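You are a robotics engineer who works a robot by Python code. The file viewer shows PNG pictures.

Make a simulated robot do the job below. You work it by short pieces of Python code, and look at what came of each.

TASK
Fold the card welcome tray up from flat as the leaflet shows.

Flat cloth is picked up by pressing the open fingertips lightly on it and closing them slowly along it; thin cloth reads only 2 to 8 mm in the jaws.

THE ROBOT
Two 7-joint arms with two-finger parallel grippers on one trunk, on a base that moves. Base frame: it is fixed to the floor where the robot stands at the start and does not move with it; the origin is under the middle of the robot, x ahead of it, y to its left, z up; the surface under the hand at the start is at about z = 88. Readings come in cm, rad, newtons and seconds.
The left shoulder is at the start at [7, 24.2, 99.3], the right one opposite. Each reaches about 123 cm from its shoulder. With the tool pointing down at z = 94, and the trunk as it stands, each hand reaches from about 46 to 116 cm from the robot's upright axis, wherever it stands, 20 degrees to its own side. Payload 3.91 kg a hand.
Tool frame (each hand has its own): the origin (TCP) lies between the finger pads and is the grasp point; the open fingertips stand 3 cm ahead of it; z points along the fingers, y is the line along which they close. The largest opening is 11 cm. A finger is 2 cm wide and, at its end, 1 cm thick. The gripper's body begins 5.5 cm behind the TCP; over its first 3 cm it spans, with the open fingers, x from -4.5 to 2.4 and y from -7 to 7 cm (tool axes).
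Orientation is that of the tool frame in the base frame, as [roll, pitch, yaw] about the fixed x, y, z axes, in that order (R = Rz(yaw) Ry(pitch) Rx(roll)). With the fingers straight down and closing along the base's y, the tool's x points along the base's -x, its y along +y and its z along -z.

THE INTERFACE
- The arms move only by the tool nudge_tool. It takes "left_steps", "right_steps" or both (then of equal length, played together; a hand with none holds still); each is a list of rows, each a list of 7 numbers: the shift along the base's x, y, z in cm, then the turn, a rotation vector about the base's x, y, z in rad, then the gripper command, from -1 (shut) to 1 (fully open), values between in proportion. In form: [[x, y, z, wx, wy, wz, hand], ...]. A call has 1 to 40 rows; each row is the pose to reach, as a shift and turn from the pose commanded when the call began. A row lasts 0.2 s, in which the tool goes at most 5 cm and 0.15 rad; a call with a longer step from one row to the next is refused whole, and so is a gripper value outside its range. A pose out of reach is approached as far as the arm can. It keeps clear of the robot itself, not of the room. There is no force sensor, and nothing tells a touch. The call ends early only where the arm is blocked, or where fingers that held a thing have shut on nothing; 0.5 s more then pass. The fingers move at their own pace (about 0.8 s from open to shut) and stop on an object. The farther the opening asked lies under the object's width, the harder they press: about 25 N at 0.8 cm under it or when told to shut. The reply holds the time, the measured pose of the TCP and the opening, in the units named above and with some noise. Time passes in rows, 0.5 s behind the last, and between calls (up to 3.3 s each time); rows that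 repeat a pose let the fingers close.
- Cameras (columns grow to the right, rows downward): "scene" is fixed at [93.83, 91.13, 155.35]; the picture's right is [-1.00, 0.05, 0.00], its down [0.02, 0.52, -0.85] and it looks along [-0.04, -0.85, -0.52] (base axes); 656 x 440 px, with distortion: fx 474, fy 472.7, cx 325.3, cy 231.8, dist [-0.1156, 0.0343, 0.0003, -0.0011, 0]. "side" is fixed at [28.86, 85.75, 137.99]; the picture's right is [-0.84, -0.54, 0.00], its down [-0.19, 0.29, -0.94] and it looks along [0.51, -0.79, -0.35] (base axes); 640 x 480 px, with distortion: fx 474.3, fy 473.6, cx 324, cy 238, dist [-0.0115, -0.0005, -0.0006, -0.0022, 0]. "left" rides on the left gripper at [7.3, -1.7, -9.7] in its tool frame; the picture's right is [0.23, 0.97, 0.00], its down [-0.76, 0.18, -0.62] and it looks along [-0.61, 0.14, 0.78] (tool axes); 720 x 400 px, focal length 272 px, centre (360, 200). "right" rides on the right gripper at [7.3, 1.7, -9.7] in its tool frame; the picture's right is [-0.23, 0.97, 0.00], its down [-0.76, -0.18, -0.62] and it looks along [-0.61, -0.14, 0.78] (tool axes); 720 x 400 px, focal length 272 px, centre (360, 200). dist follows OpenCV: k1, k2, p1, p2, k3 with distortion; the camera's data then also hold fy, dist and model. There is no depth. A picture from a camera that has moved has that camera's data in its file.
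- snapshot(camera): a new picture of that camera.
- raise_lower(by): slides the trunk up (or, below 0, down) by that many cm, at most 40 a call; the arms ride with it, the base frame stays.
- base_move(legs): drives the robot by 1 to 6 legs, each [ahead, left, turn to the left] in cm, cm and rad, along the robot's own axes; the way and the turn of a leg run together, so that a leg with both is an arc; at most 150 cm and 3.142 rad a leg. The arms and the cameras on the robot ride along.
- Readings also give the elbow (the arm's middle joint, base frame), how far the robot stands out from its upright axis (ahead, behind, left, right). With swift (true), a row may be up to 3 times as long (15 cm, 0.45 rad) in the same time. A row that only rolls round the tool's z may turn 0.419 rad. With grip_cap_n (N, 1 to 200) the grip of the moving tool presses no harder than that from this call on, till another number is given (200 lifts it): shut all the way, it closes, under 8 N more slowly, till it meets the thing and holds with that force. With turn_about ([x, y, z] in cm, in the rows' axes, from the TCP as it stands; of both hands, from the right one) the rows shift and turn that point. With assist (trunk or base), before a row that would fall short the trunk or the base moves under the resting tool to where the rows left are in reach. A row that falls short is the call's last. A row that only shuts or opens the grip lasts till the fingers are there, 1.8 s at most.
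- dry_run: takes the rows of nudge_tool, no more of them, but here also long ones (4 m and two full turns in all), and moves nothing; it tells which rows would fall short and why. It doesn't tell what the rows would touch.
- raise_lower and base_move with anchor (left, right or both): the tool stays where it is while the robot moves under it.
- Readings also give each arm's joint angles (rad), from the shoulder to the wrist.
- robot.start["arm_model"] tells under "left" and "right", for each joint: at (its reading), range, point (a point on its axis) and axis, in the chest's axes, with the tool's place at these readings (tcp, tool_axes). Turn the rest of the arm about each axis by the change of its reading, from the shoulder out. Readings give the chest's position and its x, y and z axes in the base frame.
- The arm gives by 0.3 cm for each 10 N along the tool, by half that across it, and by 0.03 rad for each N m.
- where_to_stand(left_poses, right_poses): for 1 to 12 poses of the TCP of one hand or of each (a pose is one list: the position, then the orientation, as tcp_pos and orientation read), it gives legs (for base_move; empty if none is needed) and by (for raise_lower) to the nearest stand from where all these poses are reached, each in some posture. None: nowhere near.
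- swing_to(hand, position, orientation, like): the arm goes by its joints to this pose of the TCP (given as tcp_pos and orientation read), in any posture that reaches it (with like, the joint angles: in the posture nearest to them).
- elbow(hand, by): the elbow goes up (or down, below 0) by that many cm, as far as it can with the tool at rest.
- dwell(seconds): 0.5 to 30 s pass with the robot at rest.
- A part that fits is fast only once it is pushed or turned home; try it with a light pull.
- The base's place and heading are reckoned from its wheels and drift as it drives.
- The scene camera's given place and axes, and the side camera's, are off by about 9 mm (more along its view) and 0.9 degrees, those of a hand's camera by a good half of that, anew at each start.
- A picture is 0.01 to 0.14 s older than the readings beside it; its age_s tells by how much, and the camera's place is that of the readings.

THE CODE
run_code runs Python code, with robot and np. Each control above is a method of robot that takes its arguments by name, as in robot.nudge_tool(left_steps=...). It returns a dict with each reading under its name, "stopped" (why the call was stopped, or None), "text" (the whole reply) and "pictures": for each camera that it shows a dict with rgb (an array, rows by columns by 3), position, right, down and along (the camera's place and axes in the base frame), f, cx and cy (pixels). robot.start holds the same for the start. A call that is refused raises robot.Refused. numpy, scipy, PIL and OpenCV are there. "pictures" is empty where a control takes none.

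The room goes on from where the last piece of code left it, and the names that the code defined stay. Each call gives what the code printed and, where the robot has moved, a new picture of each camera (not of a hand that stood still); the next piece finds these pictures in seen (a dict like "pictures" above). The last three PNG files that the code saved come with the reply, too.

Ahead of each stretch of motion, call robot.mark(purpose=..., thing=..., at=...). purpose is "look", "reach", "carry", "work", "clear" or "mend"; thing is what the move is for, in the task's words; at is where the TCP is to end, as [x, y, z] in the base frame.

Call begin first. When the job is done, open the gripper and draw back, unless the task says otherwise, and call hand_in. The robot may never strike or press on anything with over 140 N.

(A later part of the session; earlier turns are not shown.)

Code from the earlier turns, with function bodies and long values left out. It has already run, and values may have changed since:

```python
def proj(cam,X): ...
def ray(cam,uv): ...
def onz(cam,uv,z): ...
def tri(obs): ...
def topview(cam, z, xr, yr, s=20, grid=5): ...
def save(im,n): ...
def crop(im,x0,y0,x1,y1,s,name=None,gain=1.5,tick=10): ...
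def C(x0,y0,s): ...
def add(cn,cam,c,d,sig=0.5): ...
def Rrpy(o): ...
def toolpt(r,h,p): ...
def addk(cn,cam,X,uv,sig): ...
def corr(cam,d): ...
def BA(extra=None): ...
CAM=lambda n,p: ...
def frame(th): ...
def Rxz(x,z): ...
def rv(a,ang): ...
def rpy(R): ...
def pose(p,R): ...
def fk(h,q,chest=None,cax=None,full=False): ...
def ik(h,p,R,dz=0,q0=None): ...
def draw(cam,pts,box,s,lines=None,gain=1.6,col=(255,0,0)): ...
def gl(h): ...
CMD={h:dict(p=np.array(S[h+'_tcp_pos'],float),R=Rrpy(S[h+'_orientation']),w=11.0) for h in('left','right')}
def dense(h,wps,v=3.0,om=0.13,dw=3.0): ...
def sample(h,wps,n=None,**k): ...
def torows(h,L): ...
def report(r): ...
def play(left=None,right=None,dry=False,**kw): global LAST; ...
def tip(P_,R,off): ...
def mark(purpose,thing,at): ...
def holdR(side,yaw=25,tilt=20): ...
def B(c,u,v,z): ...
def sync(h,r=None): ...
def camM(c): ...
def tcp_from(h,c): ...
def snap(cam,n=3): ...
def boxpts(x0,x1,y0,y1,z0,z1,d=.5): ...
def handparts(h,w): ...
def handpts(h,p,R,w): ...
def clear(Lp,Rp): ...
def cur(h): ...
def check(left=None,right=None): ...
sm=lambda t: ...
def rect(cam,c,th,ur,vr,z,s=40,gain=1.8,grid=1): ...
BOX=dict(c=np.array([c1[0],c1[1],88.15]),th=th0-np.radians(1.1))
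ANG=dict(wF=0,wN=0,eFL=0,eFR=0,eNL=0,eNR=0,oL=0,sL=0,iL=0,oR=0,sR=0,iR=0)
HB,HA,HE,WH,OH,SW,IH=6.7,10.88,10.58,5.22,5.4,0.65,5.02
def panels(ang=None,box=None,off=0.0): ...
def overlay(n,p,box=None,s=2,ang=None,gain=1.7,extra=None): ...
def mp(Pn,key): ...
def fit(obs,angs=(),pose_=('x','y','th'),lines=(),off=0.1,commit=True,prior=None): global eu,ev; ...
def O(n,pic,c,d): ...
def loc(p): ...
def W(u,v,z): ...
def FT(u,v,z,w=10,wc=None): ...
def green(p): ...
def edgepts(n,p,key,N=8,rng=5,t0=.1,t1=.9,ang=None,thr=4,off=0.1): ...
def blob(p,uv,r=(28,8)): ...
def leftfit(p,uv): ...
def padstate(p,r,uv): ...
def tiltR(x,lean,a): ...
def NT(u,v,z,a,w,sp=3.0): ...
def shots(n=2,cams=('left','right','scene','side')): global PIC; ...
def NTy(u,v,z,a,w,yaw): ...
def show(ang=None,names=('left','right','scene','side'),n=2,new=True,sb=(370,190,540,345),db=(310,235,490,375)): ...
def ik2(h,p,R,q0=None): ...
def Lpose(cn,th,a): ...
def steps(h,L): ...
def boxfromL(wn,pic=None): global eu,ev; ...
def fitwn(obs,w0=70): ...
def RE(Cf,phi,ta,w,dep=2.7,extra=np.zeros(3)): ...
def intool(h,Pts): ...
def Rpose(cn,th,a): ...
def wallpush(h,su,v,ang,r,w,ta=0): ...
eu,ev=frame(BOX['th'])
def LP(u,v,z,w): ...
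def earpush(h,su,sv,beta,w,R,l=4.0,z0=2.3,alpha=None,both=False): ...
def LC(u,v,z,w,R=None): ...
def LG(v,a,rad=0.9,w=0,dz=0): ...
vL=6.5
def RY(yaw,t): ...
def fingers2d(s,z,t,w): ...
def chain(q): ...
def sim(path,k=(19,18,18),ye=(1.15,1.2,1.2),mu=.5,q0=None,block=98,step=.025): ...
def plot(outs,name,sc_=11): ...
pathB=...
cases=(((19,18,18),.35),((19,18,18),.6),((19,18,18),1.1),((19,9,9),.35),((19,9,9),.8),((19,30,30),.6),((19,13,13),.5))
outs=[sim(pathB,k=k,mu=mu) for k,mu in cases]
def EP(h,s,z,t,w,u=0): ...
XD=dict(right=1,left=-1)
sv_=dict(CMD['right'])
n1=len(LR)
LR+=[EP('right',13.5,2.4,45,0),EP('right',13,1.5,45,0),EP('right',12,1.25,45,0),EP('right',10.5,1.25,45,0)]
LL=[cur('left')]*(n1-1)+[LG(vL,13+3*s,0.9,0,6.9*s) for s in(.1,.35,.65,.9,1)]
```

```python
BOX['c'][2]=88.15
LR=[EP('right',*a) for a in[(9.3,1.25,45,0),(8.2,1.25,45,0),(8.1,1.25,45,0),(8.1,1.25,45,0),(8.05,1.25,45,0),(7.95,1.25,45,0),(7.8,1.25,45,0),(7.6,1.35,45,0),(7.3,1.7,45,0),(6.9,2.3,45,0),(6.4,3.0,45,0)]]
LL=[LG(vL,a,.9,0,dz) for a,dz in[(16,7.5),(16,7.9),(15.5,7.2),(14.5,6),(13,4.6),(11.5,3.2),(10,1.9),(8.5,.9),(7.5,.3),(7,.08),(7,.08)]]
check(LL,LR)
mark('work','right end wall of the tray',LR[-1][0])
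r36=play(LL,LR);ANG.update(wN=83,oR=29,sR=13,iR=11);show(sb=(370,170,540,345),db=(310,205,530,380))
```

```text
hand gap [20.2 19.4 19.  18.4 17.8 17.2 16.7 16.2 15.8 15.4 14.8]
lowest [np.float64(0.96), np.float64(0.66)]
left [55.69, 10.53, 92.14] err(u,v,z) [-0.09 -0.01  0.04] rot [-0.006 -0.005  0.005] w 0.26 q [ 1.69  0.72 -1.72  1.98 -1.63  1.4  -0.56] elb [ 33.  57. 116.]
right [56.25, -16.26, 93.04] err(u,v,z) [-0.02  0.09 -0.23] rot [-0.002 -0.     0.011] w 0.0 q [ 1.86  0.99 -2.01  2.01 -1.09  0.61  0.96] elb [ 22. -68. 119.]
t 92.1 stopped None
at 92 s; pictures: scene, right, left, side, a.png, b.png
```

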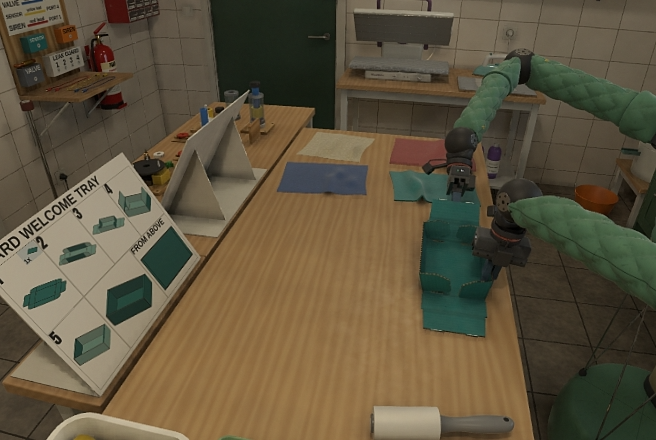

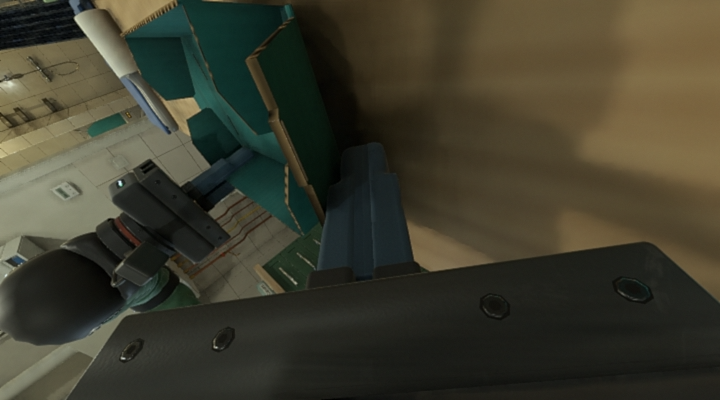

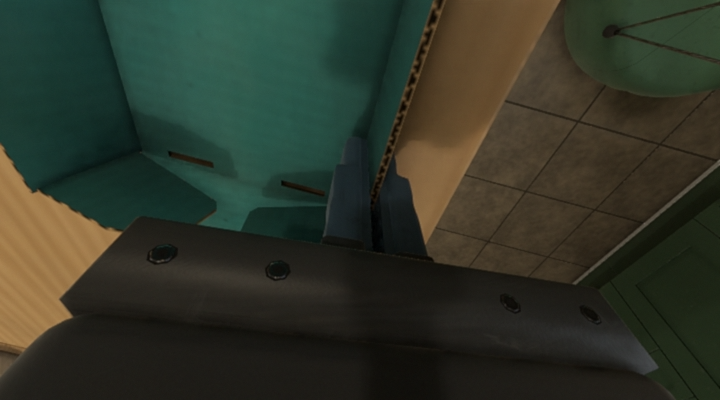

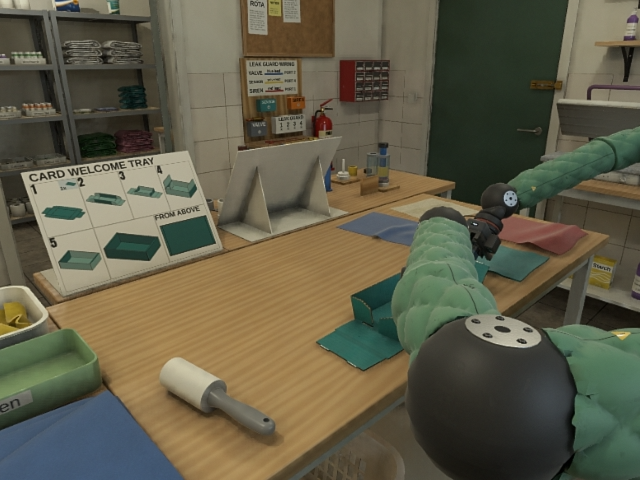

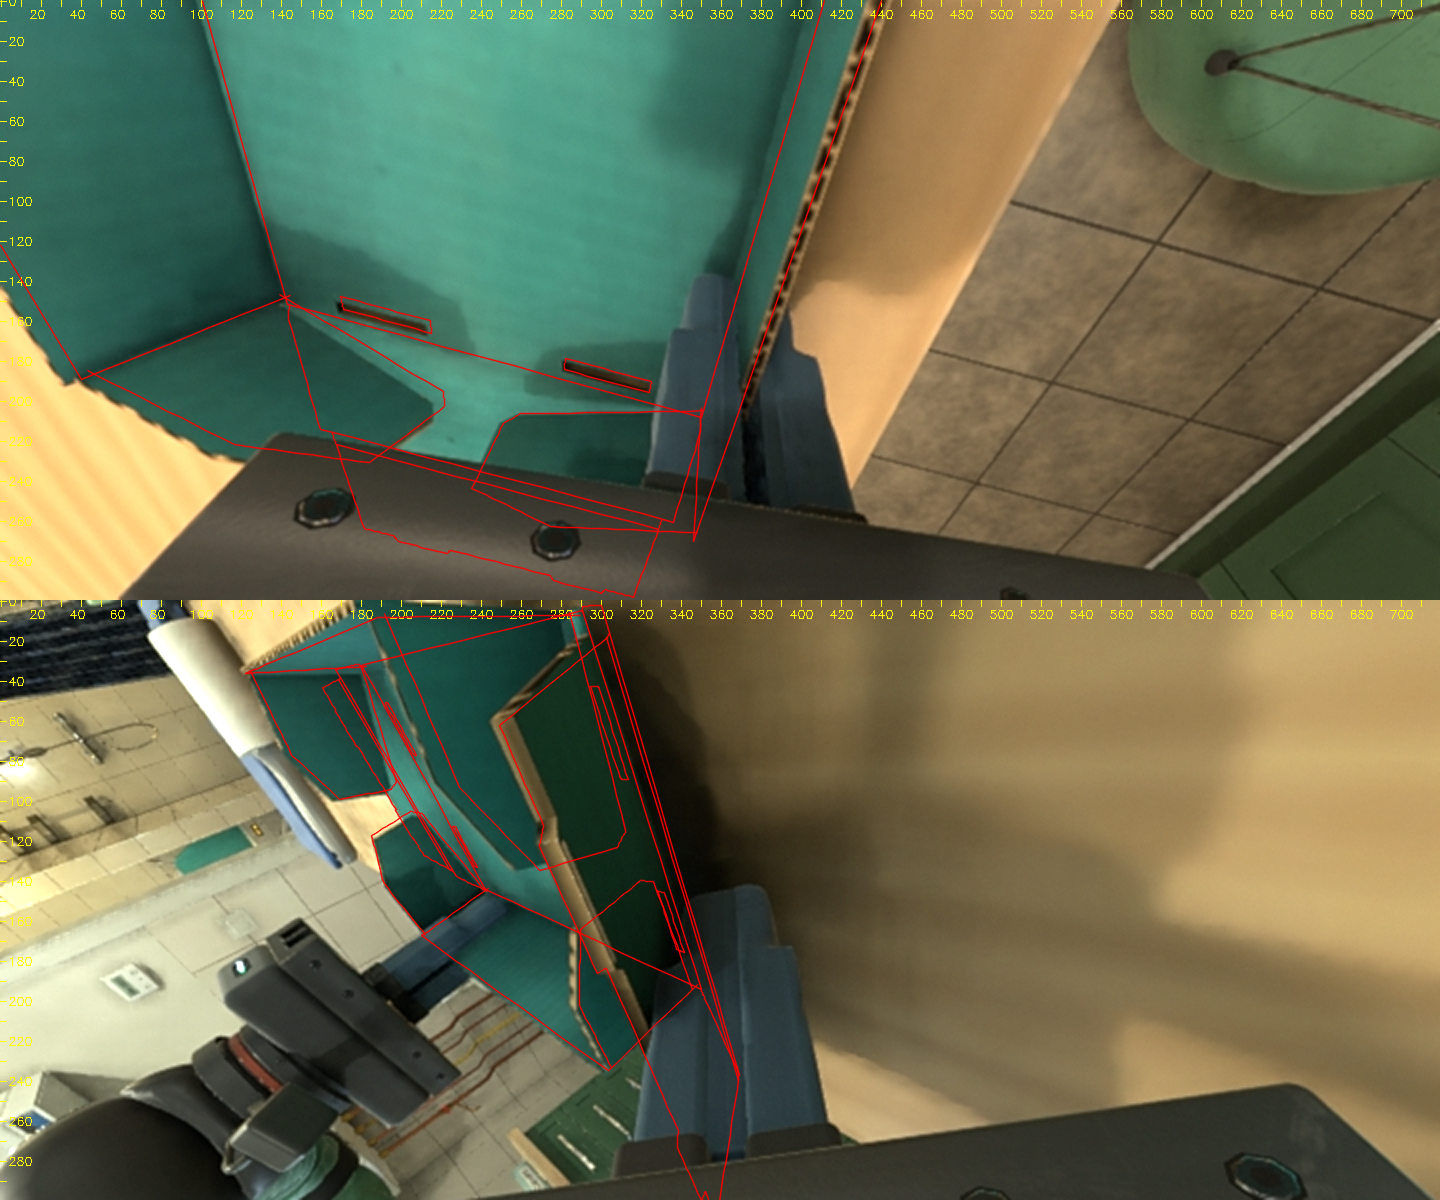

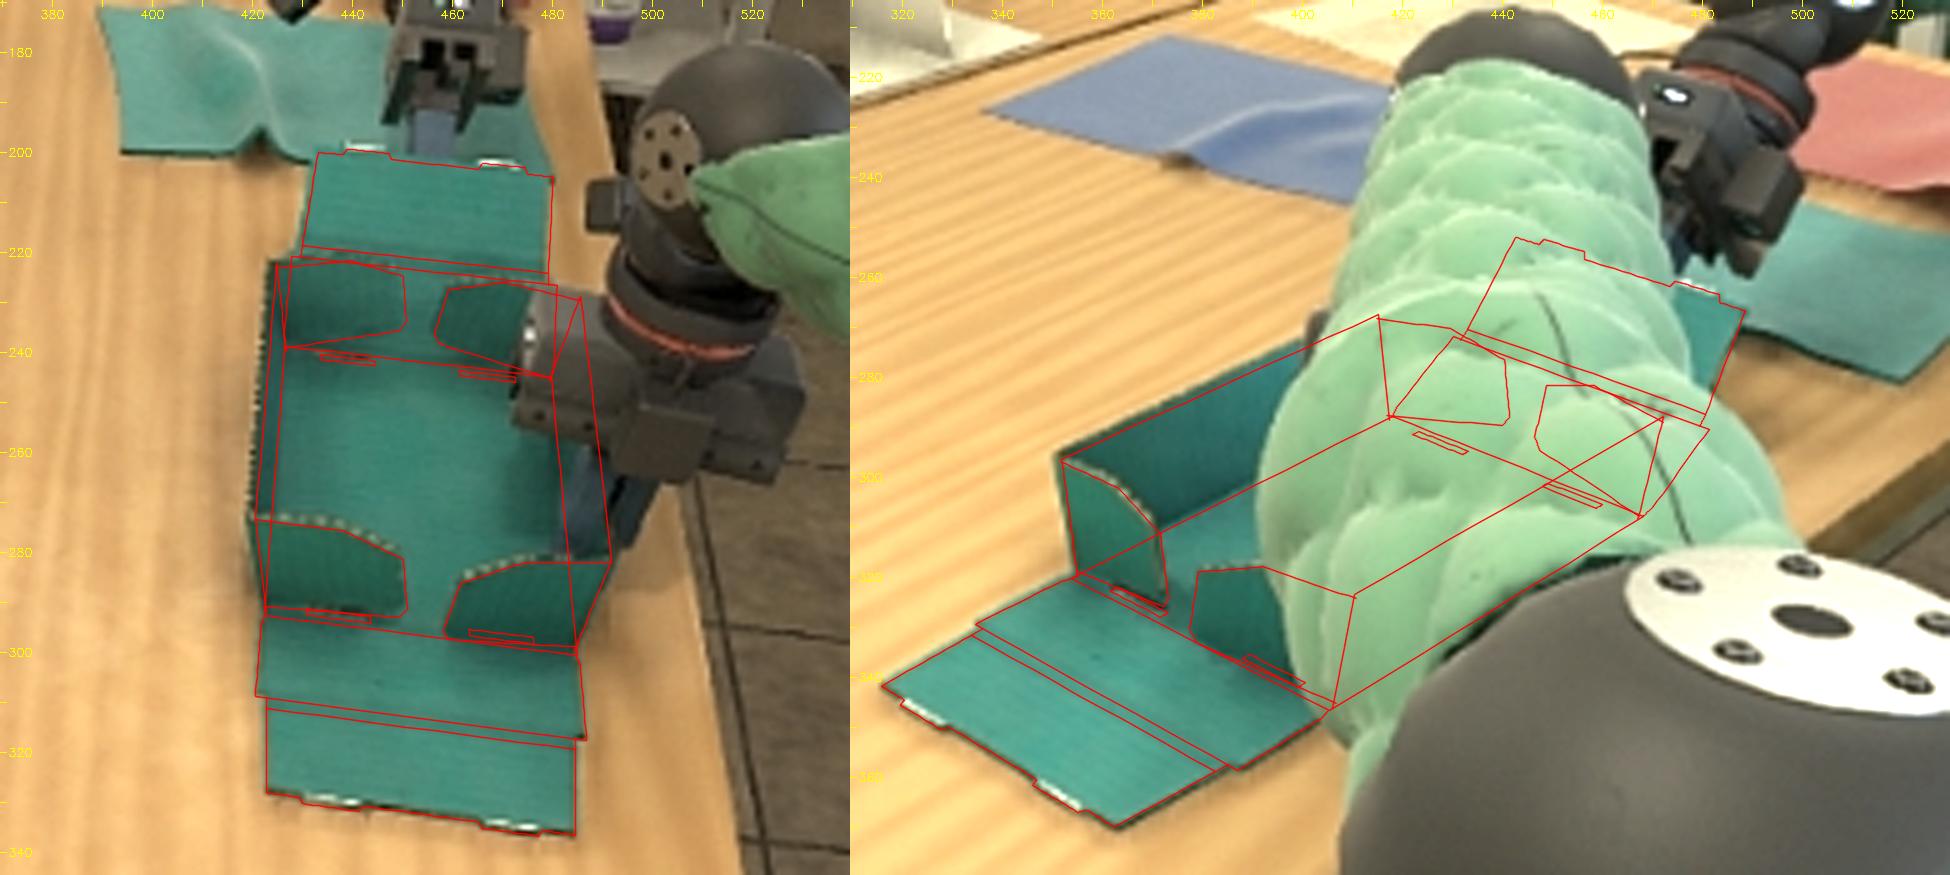

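```python
print(pathB, ANG, BOX, CMD)
shots(); show()
```

```text
[(7.6, -5.7, 45, 0), (7.5, 0.9, 45, 0), (6.4, 3.0, 45, 0), (4.6, 4.8, 44, 0), (2.4, 6.1, 42, 0), (0.1, 6.7, 40, 1.4), (-1.7, 6.6, 36, 3), (-3.0, 5.4, 30, 3.8), (-3.1, 3.8, 20, 3.7), (-2, 2.6, 8, 2.4), (-0.7, 2.1, 0, 0.8)] {'wF': 78.5, 'wN': 83, 'eFL': 80, 'eFR': 80, 'eNL': 75, 'eNR': 81, 'oL': 0, 'sL': 0, 'iL': 0, 'oR': 29, 'sR': 13, 'iR': 11} {'c': array([61.1 ,  2.43, 88.15]), 'th': np.float64(-0.2530727415391778), 'ru': 0, 'rv': 0} {'left': {'p': array([55.781, 10.52 , 92.101]), 'R': array([[-0.25 , -0.961,  0.118],
       [-0.968,  0.249, -0.031],
       [-0.   , -0.122, -0.993]]), 'w': 0}, 'right': {'p': array([ 56.242, -16.353,  93.271]), 'R': array([[ 0.968, -0.177,  0.177],
       [-0.25 , -0.685,  0.685],
       [-0.   , -0.707, -0.707]]), 'w': 0}}
at 92 s; pictures: a.png, b.png
```

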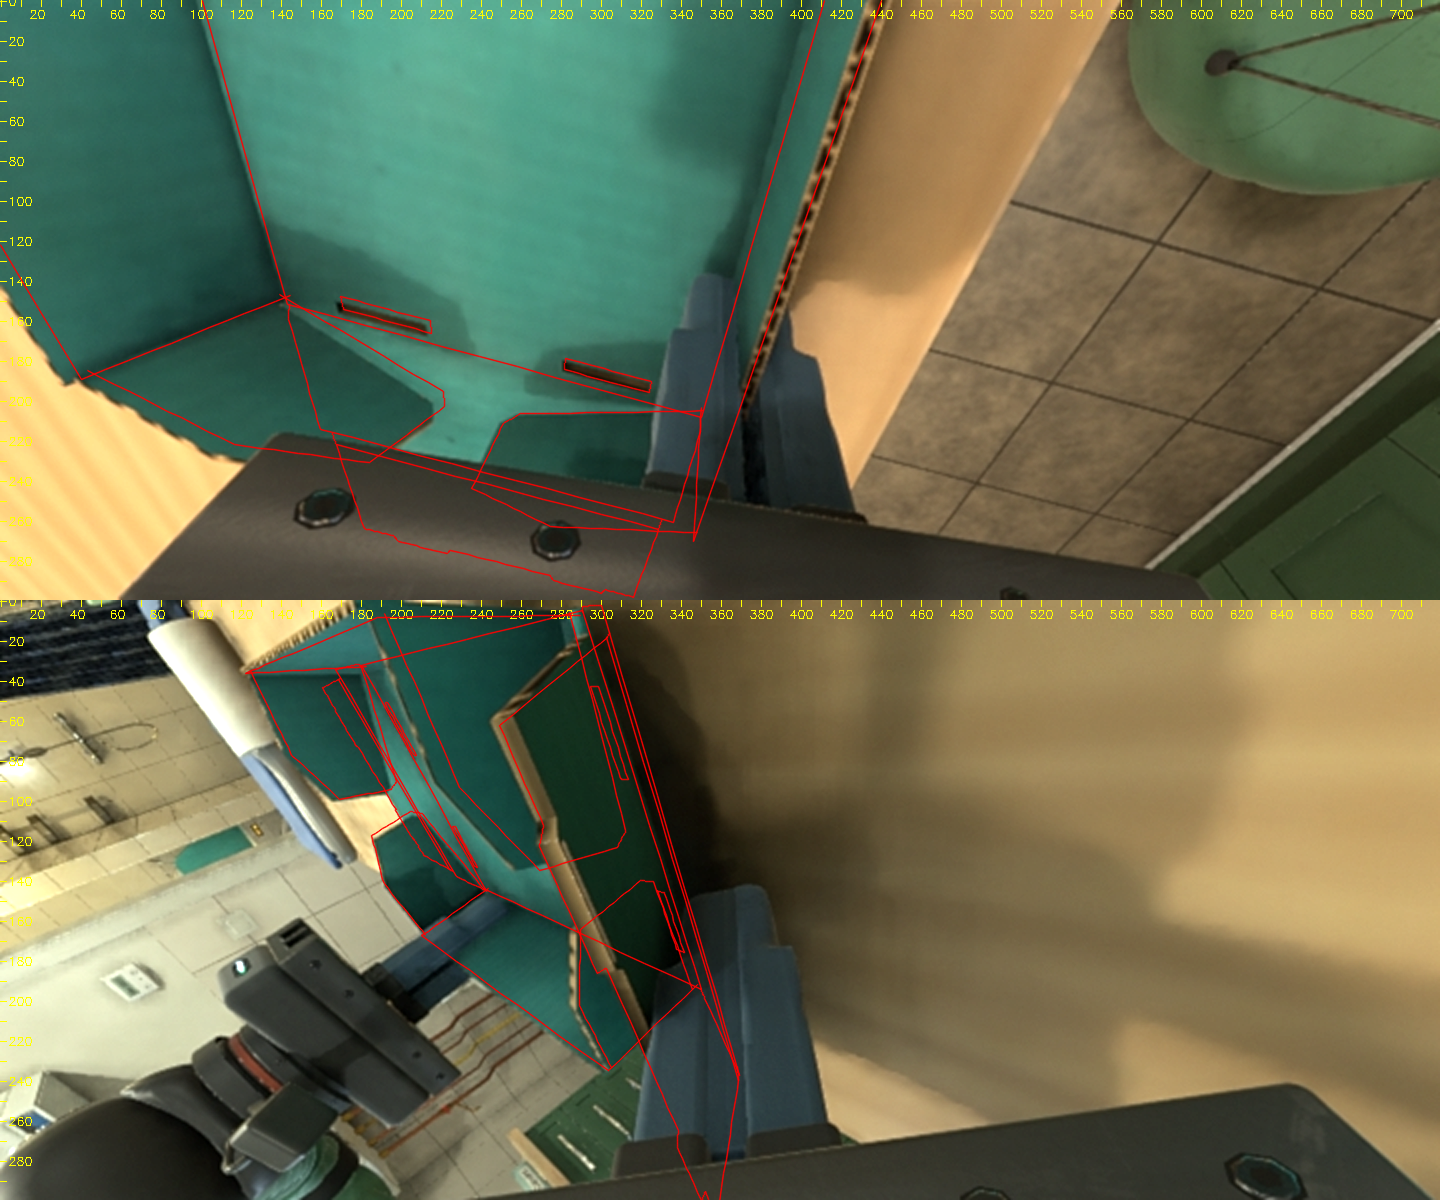

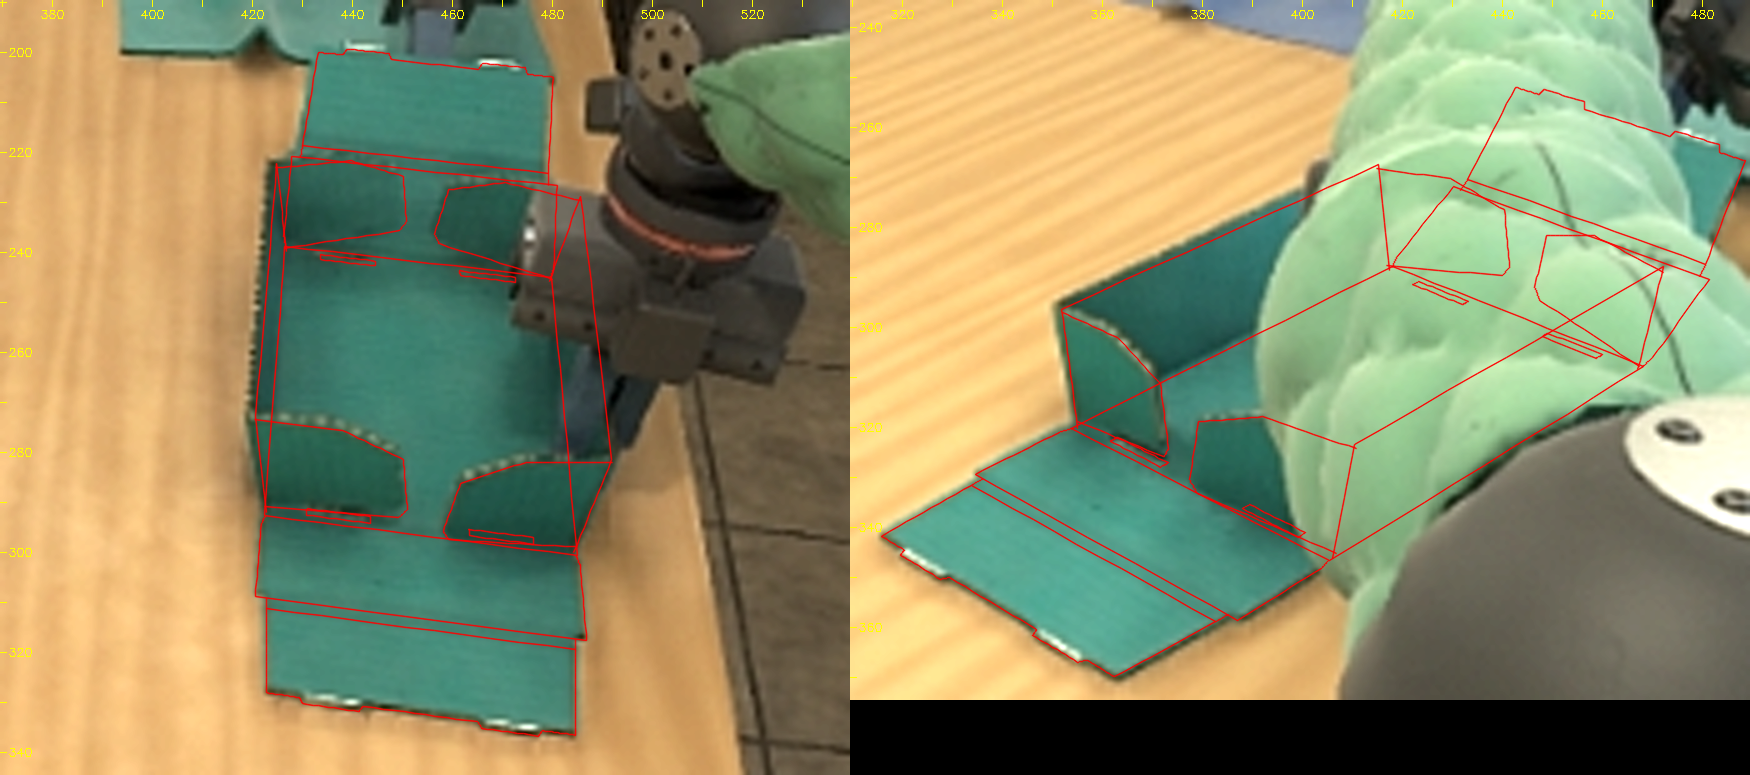

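```python
pathC=pathB[:5]+[(0.1,7.2,40,1.4),(-1.7,7.2,36,3),(-3.2,5.9,30,3.8)]+pathB[8:]
outs=[sim(pathB,mu=.5),sim(pathB,mu=1.),sim(pathC,mu=.5),sim(pathC,mu=1.)]
plot(outs,'a.png')
```

```text
at 92 s; pictures: a.png
```

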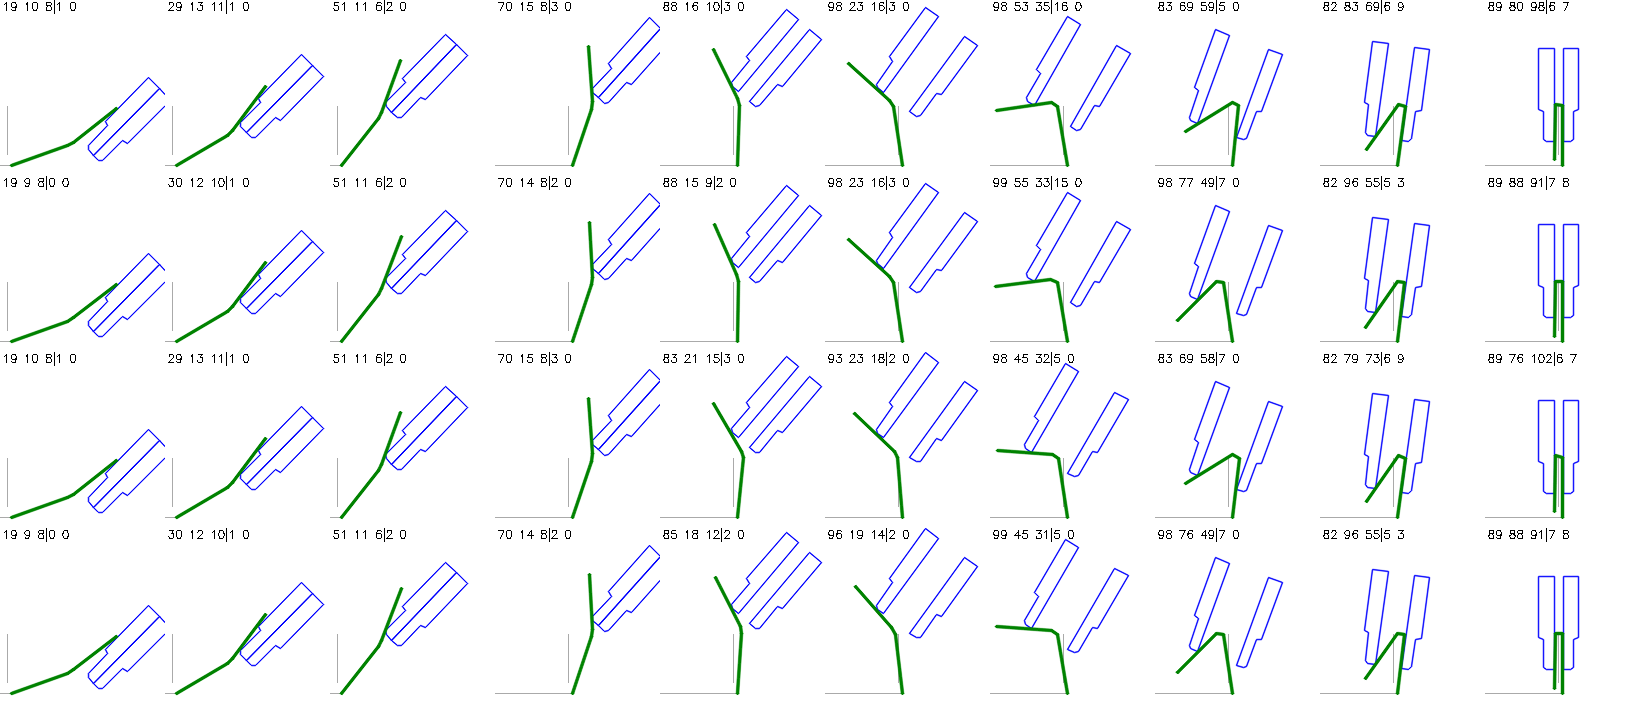

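```python
for tl in (7,9,12):
  for u in (0,.7,1.2):
    print(tl,u,[round(clear(LG(vL,tl,.9,0,.08),EP('right',*p,u=u)),1) for p in [(-3.2,5.9,30,3.8),(-3.1,3.8,20,3.7),(-2,2.6,8,2.4),(-.7,2.1,3,.8),(-.7,2.1,0,.8),(-.7,1.2,0,.8),(-.3,5.5,0,0)]])
```

```text
7 0 [np.float64(4.1), np.float64(2.4), np.float64(1.2), np.float64(0.8), np.float64(0.4), np.float64(0.4), np.float64(0.4)]
7 0.7 [np.float64(4.2), np.float64(2.6), np.float64(1.5), np.float64(1.3), np.float64(1.1), np.float64(1.1), np.float64(1.1)]
7 1.2 [np.float64(4.4), np.float64(2.8), np.float64(1.9), np.float64(1.7), np.float64(1.6), np.float64(1.6), np.float64(1.6)]
9 0 [np.float64(4.2), np.float64(2.5), np.float64(1.4), np.float64(1.1), np.float64(0.9), np.float64(0.9), np.float64(0.9)]
9 0.7 [np.float64(4.4), np.float64(2.8), np.float64(1.9), np.float64(1.7), np.float64(1.6), np.float64(1.6), np.float64(1.6)]
9 1.2 [np.float64(4.6), np.float64(3.1), np.float64(2.3), np.float64(2.2), np.float64(2.1), np.float64(2.1), np.float64(2.1)]
12 0 [np.float64(4.5), np.float64(2.9), np.float64(1.9), np.float64(1.7), np.float64(1.6), np.float64(1.6), np.float64(1.6)]
12 0.7 [np.float64(4.8), np.float64(3.3), np.float64(2.5), np.float64(2.4), np.float64(2.3), np.float64(2.3), np.float64(2.3)]
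12 1.2 [np.float64(5.1), np.float64(3.7), np.float64(3.0), np.float64(2.9), np.float64(2.8), np.float64(2.8), np.float64(2.8)]
at 92 s; pictures: none, as the robot has not moved
```

```python
UO=.8
wp=[EP('right',4.6,4.8,44,0,UO),EP('right',2.4,6.1,42,0,UO),EP('right',0.1,7.0,40,1.5,UO),EP('right',-1.7,7.1,36,3,UO)]
LR=sample('right',wp,v=.9);print(len(LR),steps('right',LR));check(None,LR)
r=play(None,LR,dry=True)
mark('work','right end wall',wp[-1][0])
if 'short' not in r['text'] or 'No row' in r['text'] or 'no row' in r['text']:
    play(None,LR)
    ANG.update(oR=95,sR=21,iR=16);show(sb=(370,160,540,325))
```

```text
10 (np.float64(0.858198021841964), np.float64(0.04481348205686445))
hand gap [14.2 13.6 13.  12.2 11.4 10.6  9.7  8.7  7.6  6.4]
lowest [np.float64(0.96), np.float64(2.99)]
10 rows; every row is in reach
left [55.86, 10.81, 92.02] err(u,v,z) [ 0.    0.3  -0.08] rot [-0.007 -0.004  0.014] w 0.25 q [ 1.69  0.72 -1.72  1.98 -1.63  1.4  -0.55] elb [ 33.  57. 116.]
right [58.87, -9.65, 96.89] err(u,v,z) [ 0.07 -0.1   0.09] rot [-0.004  0.004  0.011] w 2.91 q [ 1.98  0.79 -2.06  1.94 -1.12  0.7   1.15] elb [ 28. -60. 126.]
t 94.5 stopped None
at 95 s; pictures: scene, right, side, a.png, b.png
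```

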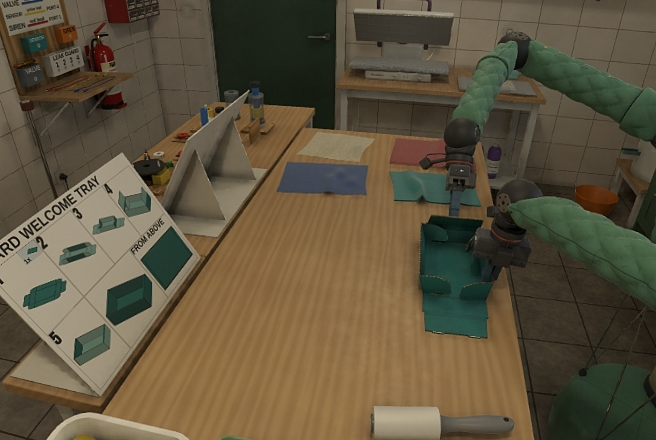

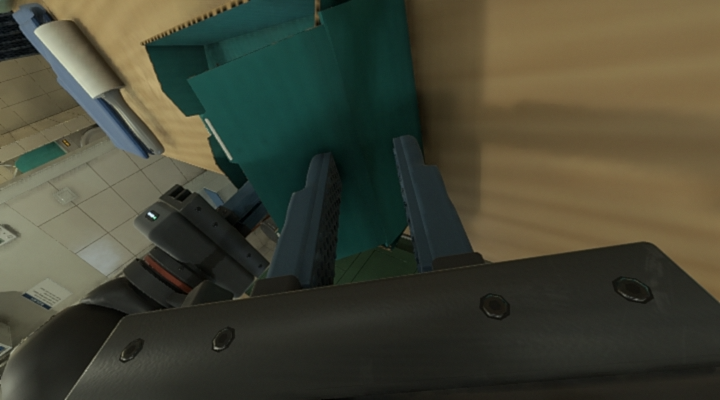

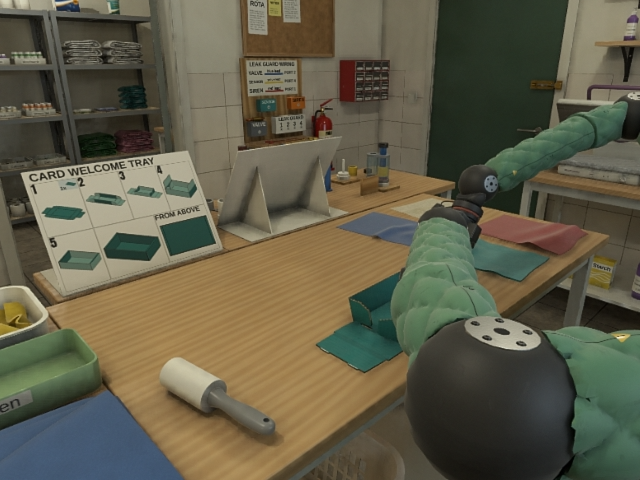

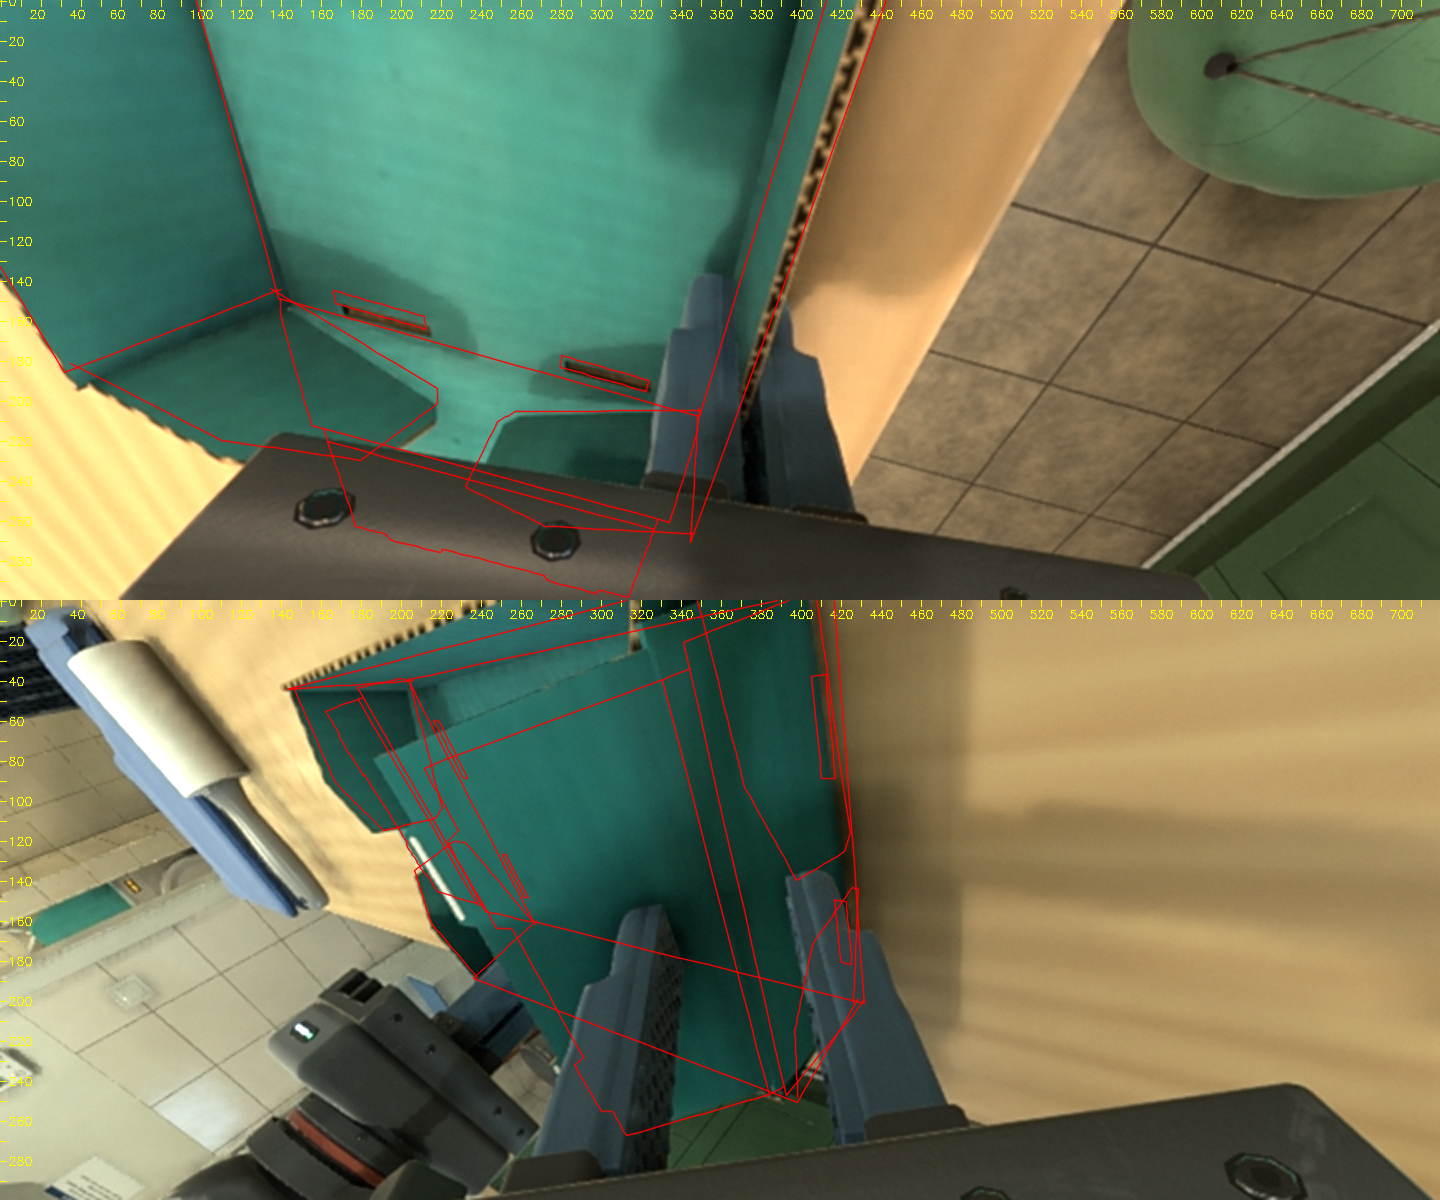

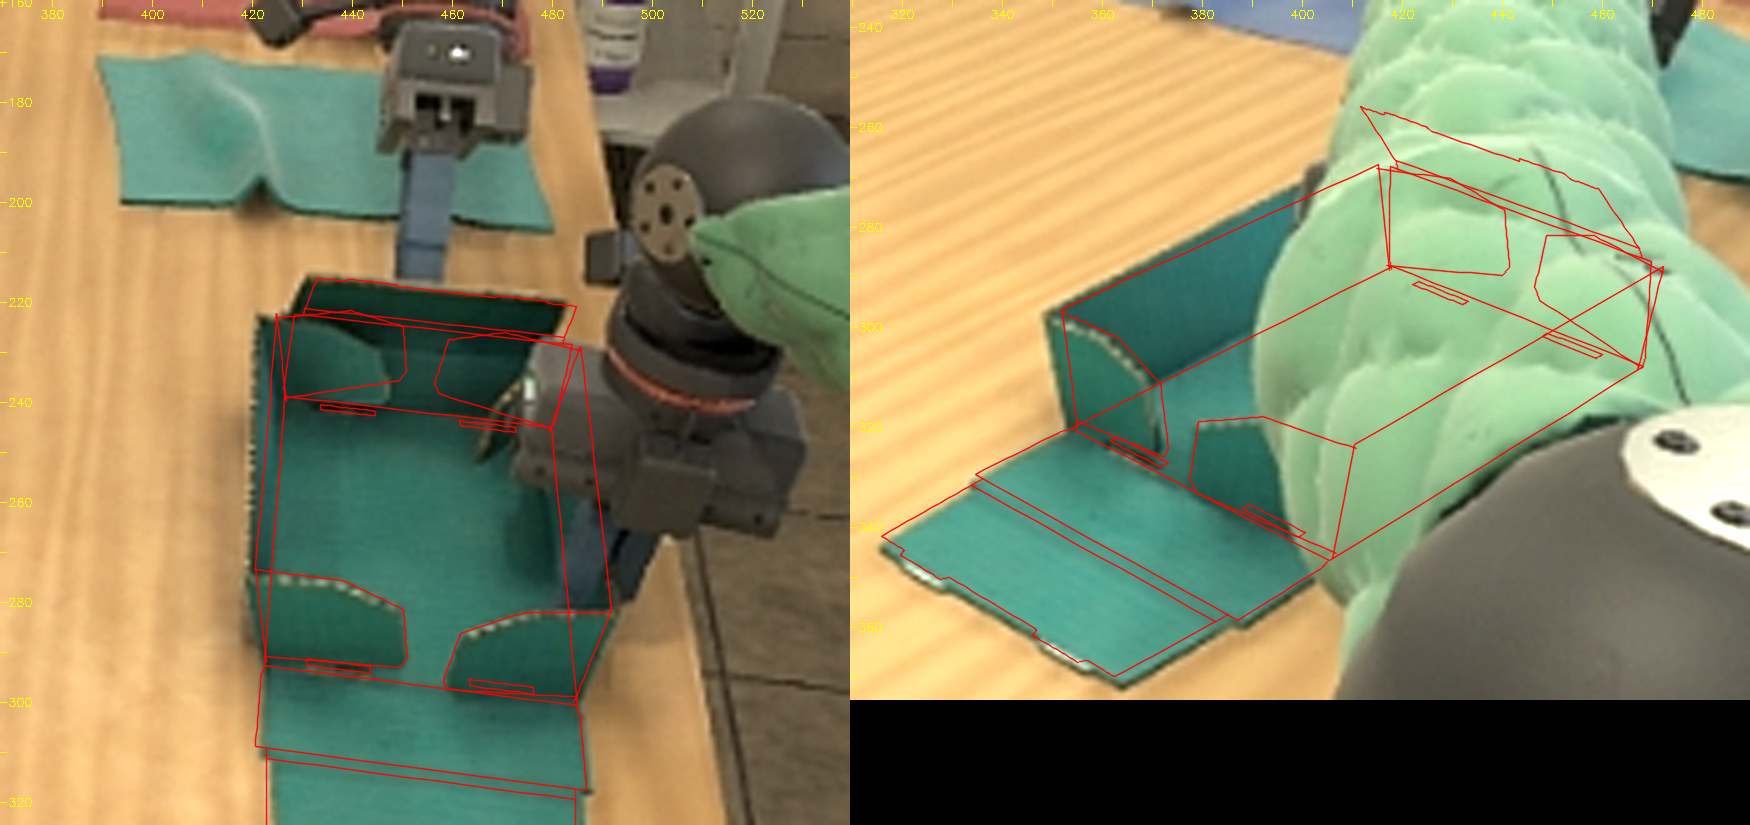

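```python
shots(6)
save(draw(CAM('scene',PIC['scene']),None,(405,200,515,345),9,[],gain=2.4),'a.png')
save(draw(CAM('right',PIC['right']),None,(120,0,480,290),4,[],gain=2.4),'b.png')
```

```text
at 95 s; pictures: a.png, b.png
```

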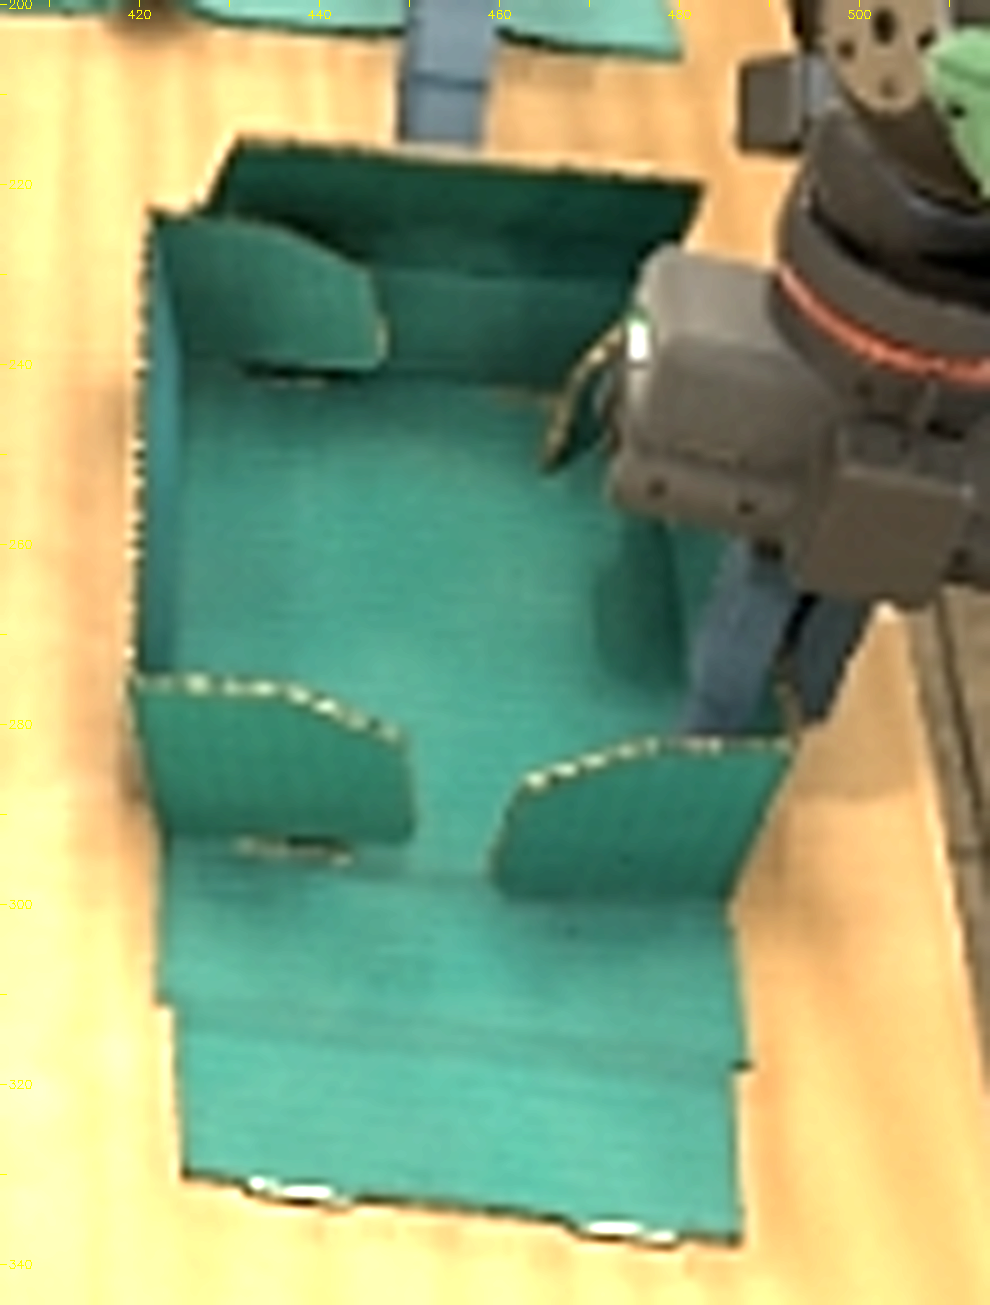

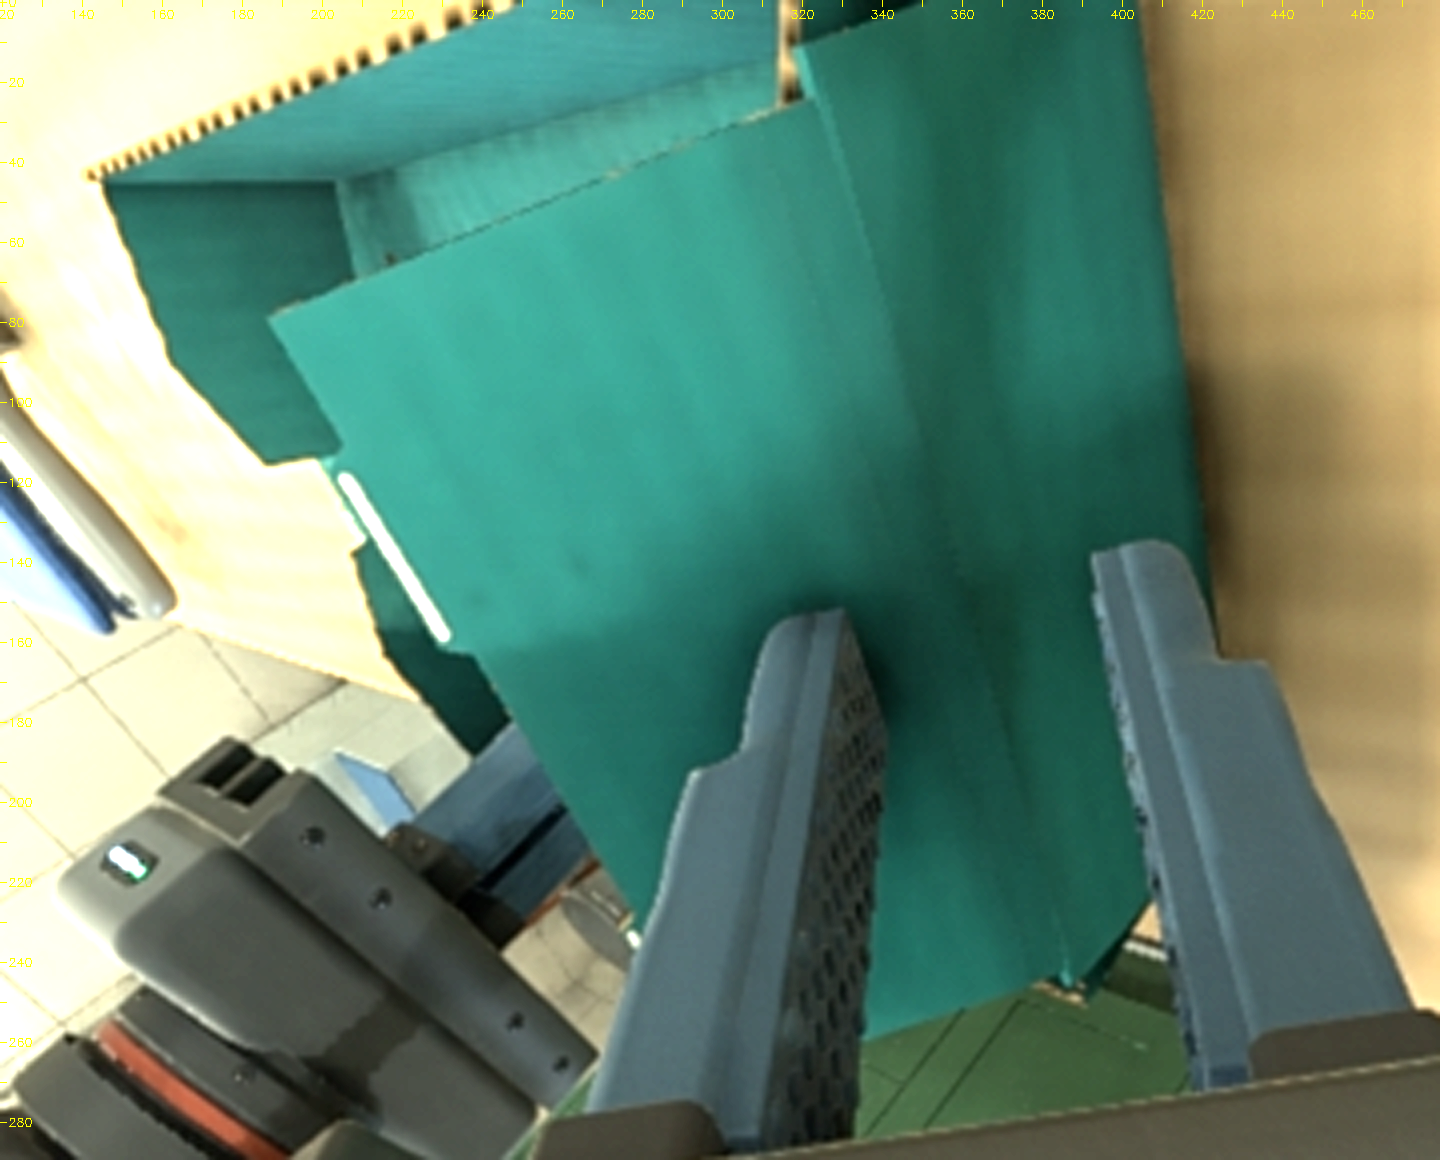

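```python
cs=C(405,200,9);cr=C(120,0,4)
obs=O('scene',PIC['scene'],cs,{('iL',1):(184,1172),('iL',10):(741,1240),('oL',2):(158,1001),('oL',3):(748,1064),('wF',2):(150,210),('wF',1):(133,682),('wN',1):(797,742),('iR',1):(236,141),('iR',10):(705,186),('eFR',2):(385,352),('eFR',4):(280,229),('eNR',2):(545,468),('eNR',3):(572,380)})
obs+=O('right',PIC['right'],cr,{('iR',1):(268,316),('oR',2):(797,50),('iR',0):(785,108),('wF',1):(95,175),('oR',3):(1068,988),('base',0):(338,181),('iR',5):(473,653)})
ANG.update(eFR=105,eNR=140)
fit(obs,('wF','oR','sR','iR','eFR','eNR'),('x','y','th'),off=0)
save(overlay('scene',PIC['scene'],(405,200,515,345),9,gain=2.4),'a.png');save(overlay('right',PIC['right'],(120,0,480,290),4,gain=2.4),'b.png')
```

```text
c [61.307  2.599 88.15 ] th -12.67 {'ru': np.float64(0.0), 'rv': np.float64(0.0)} {'wF': 75.4, 'oR': 102.5, 'sR': 10.2, 'iR': 12.2, 'eFR': 106.6, 'eNR': 142.7} res [ 0.6  0.6  0.6 -0.1  0.  -0.1  1.4  0.6 -0.   0.2  0.3 -1.6  0.1 -0.7  1.2 -0.9  1.  -1.1  1.1  0.6  0.6 -0.  -0.3 -0.3 -0.   1.   3.3 -0.7  0.7
 -1.3 -3.9  1.5 -1.8 -1.2 -1.3 -5.2 -0.5 -2.2  2.3 -1.7]
at 95 s; pictures: a.png, b.png
```

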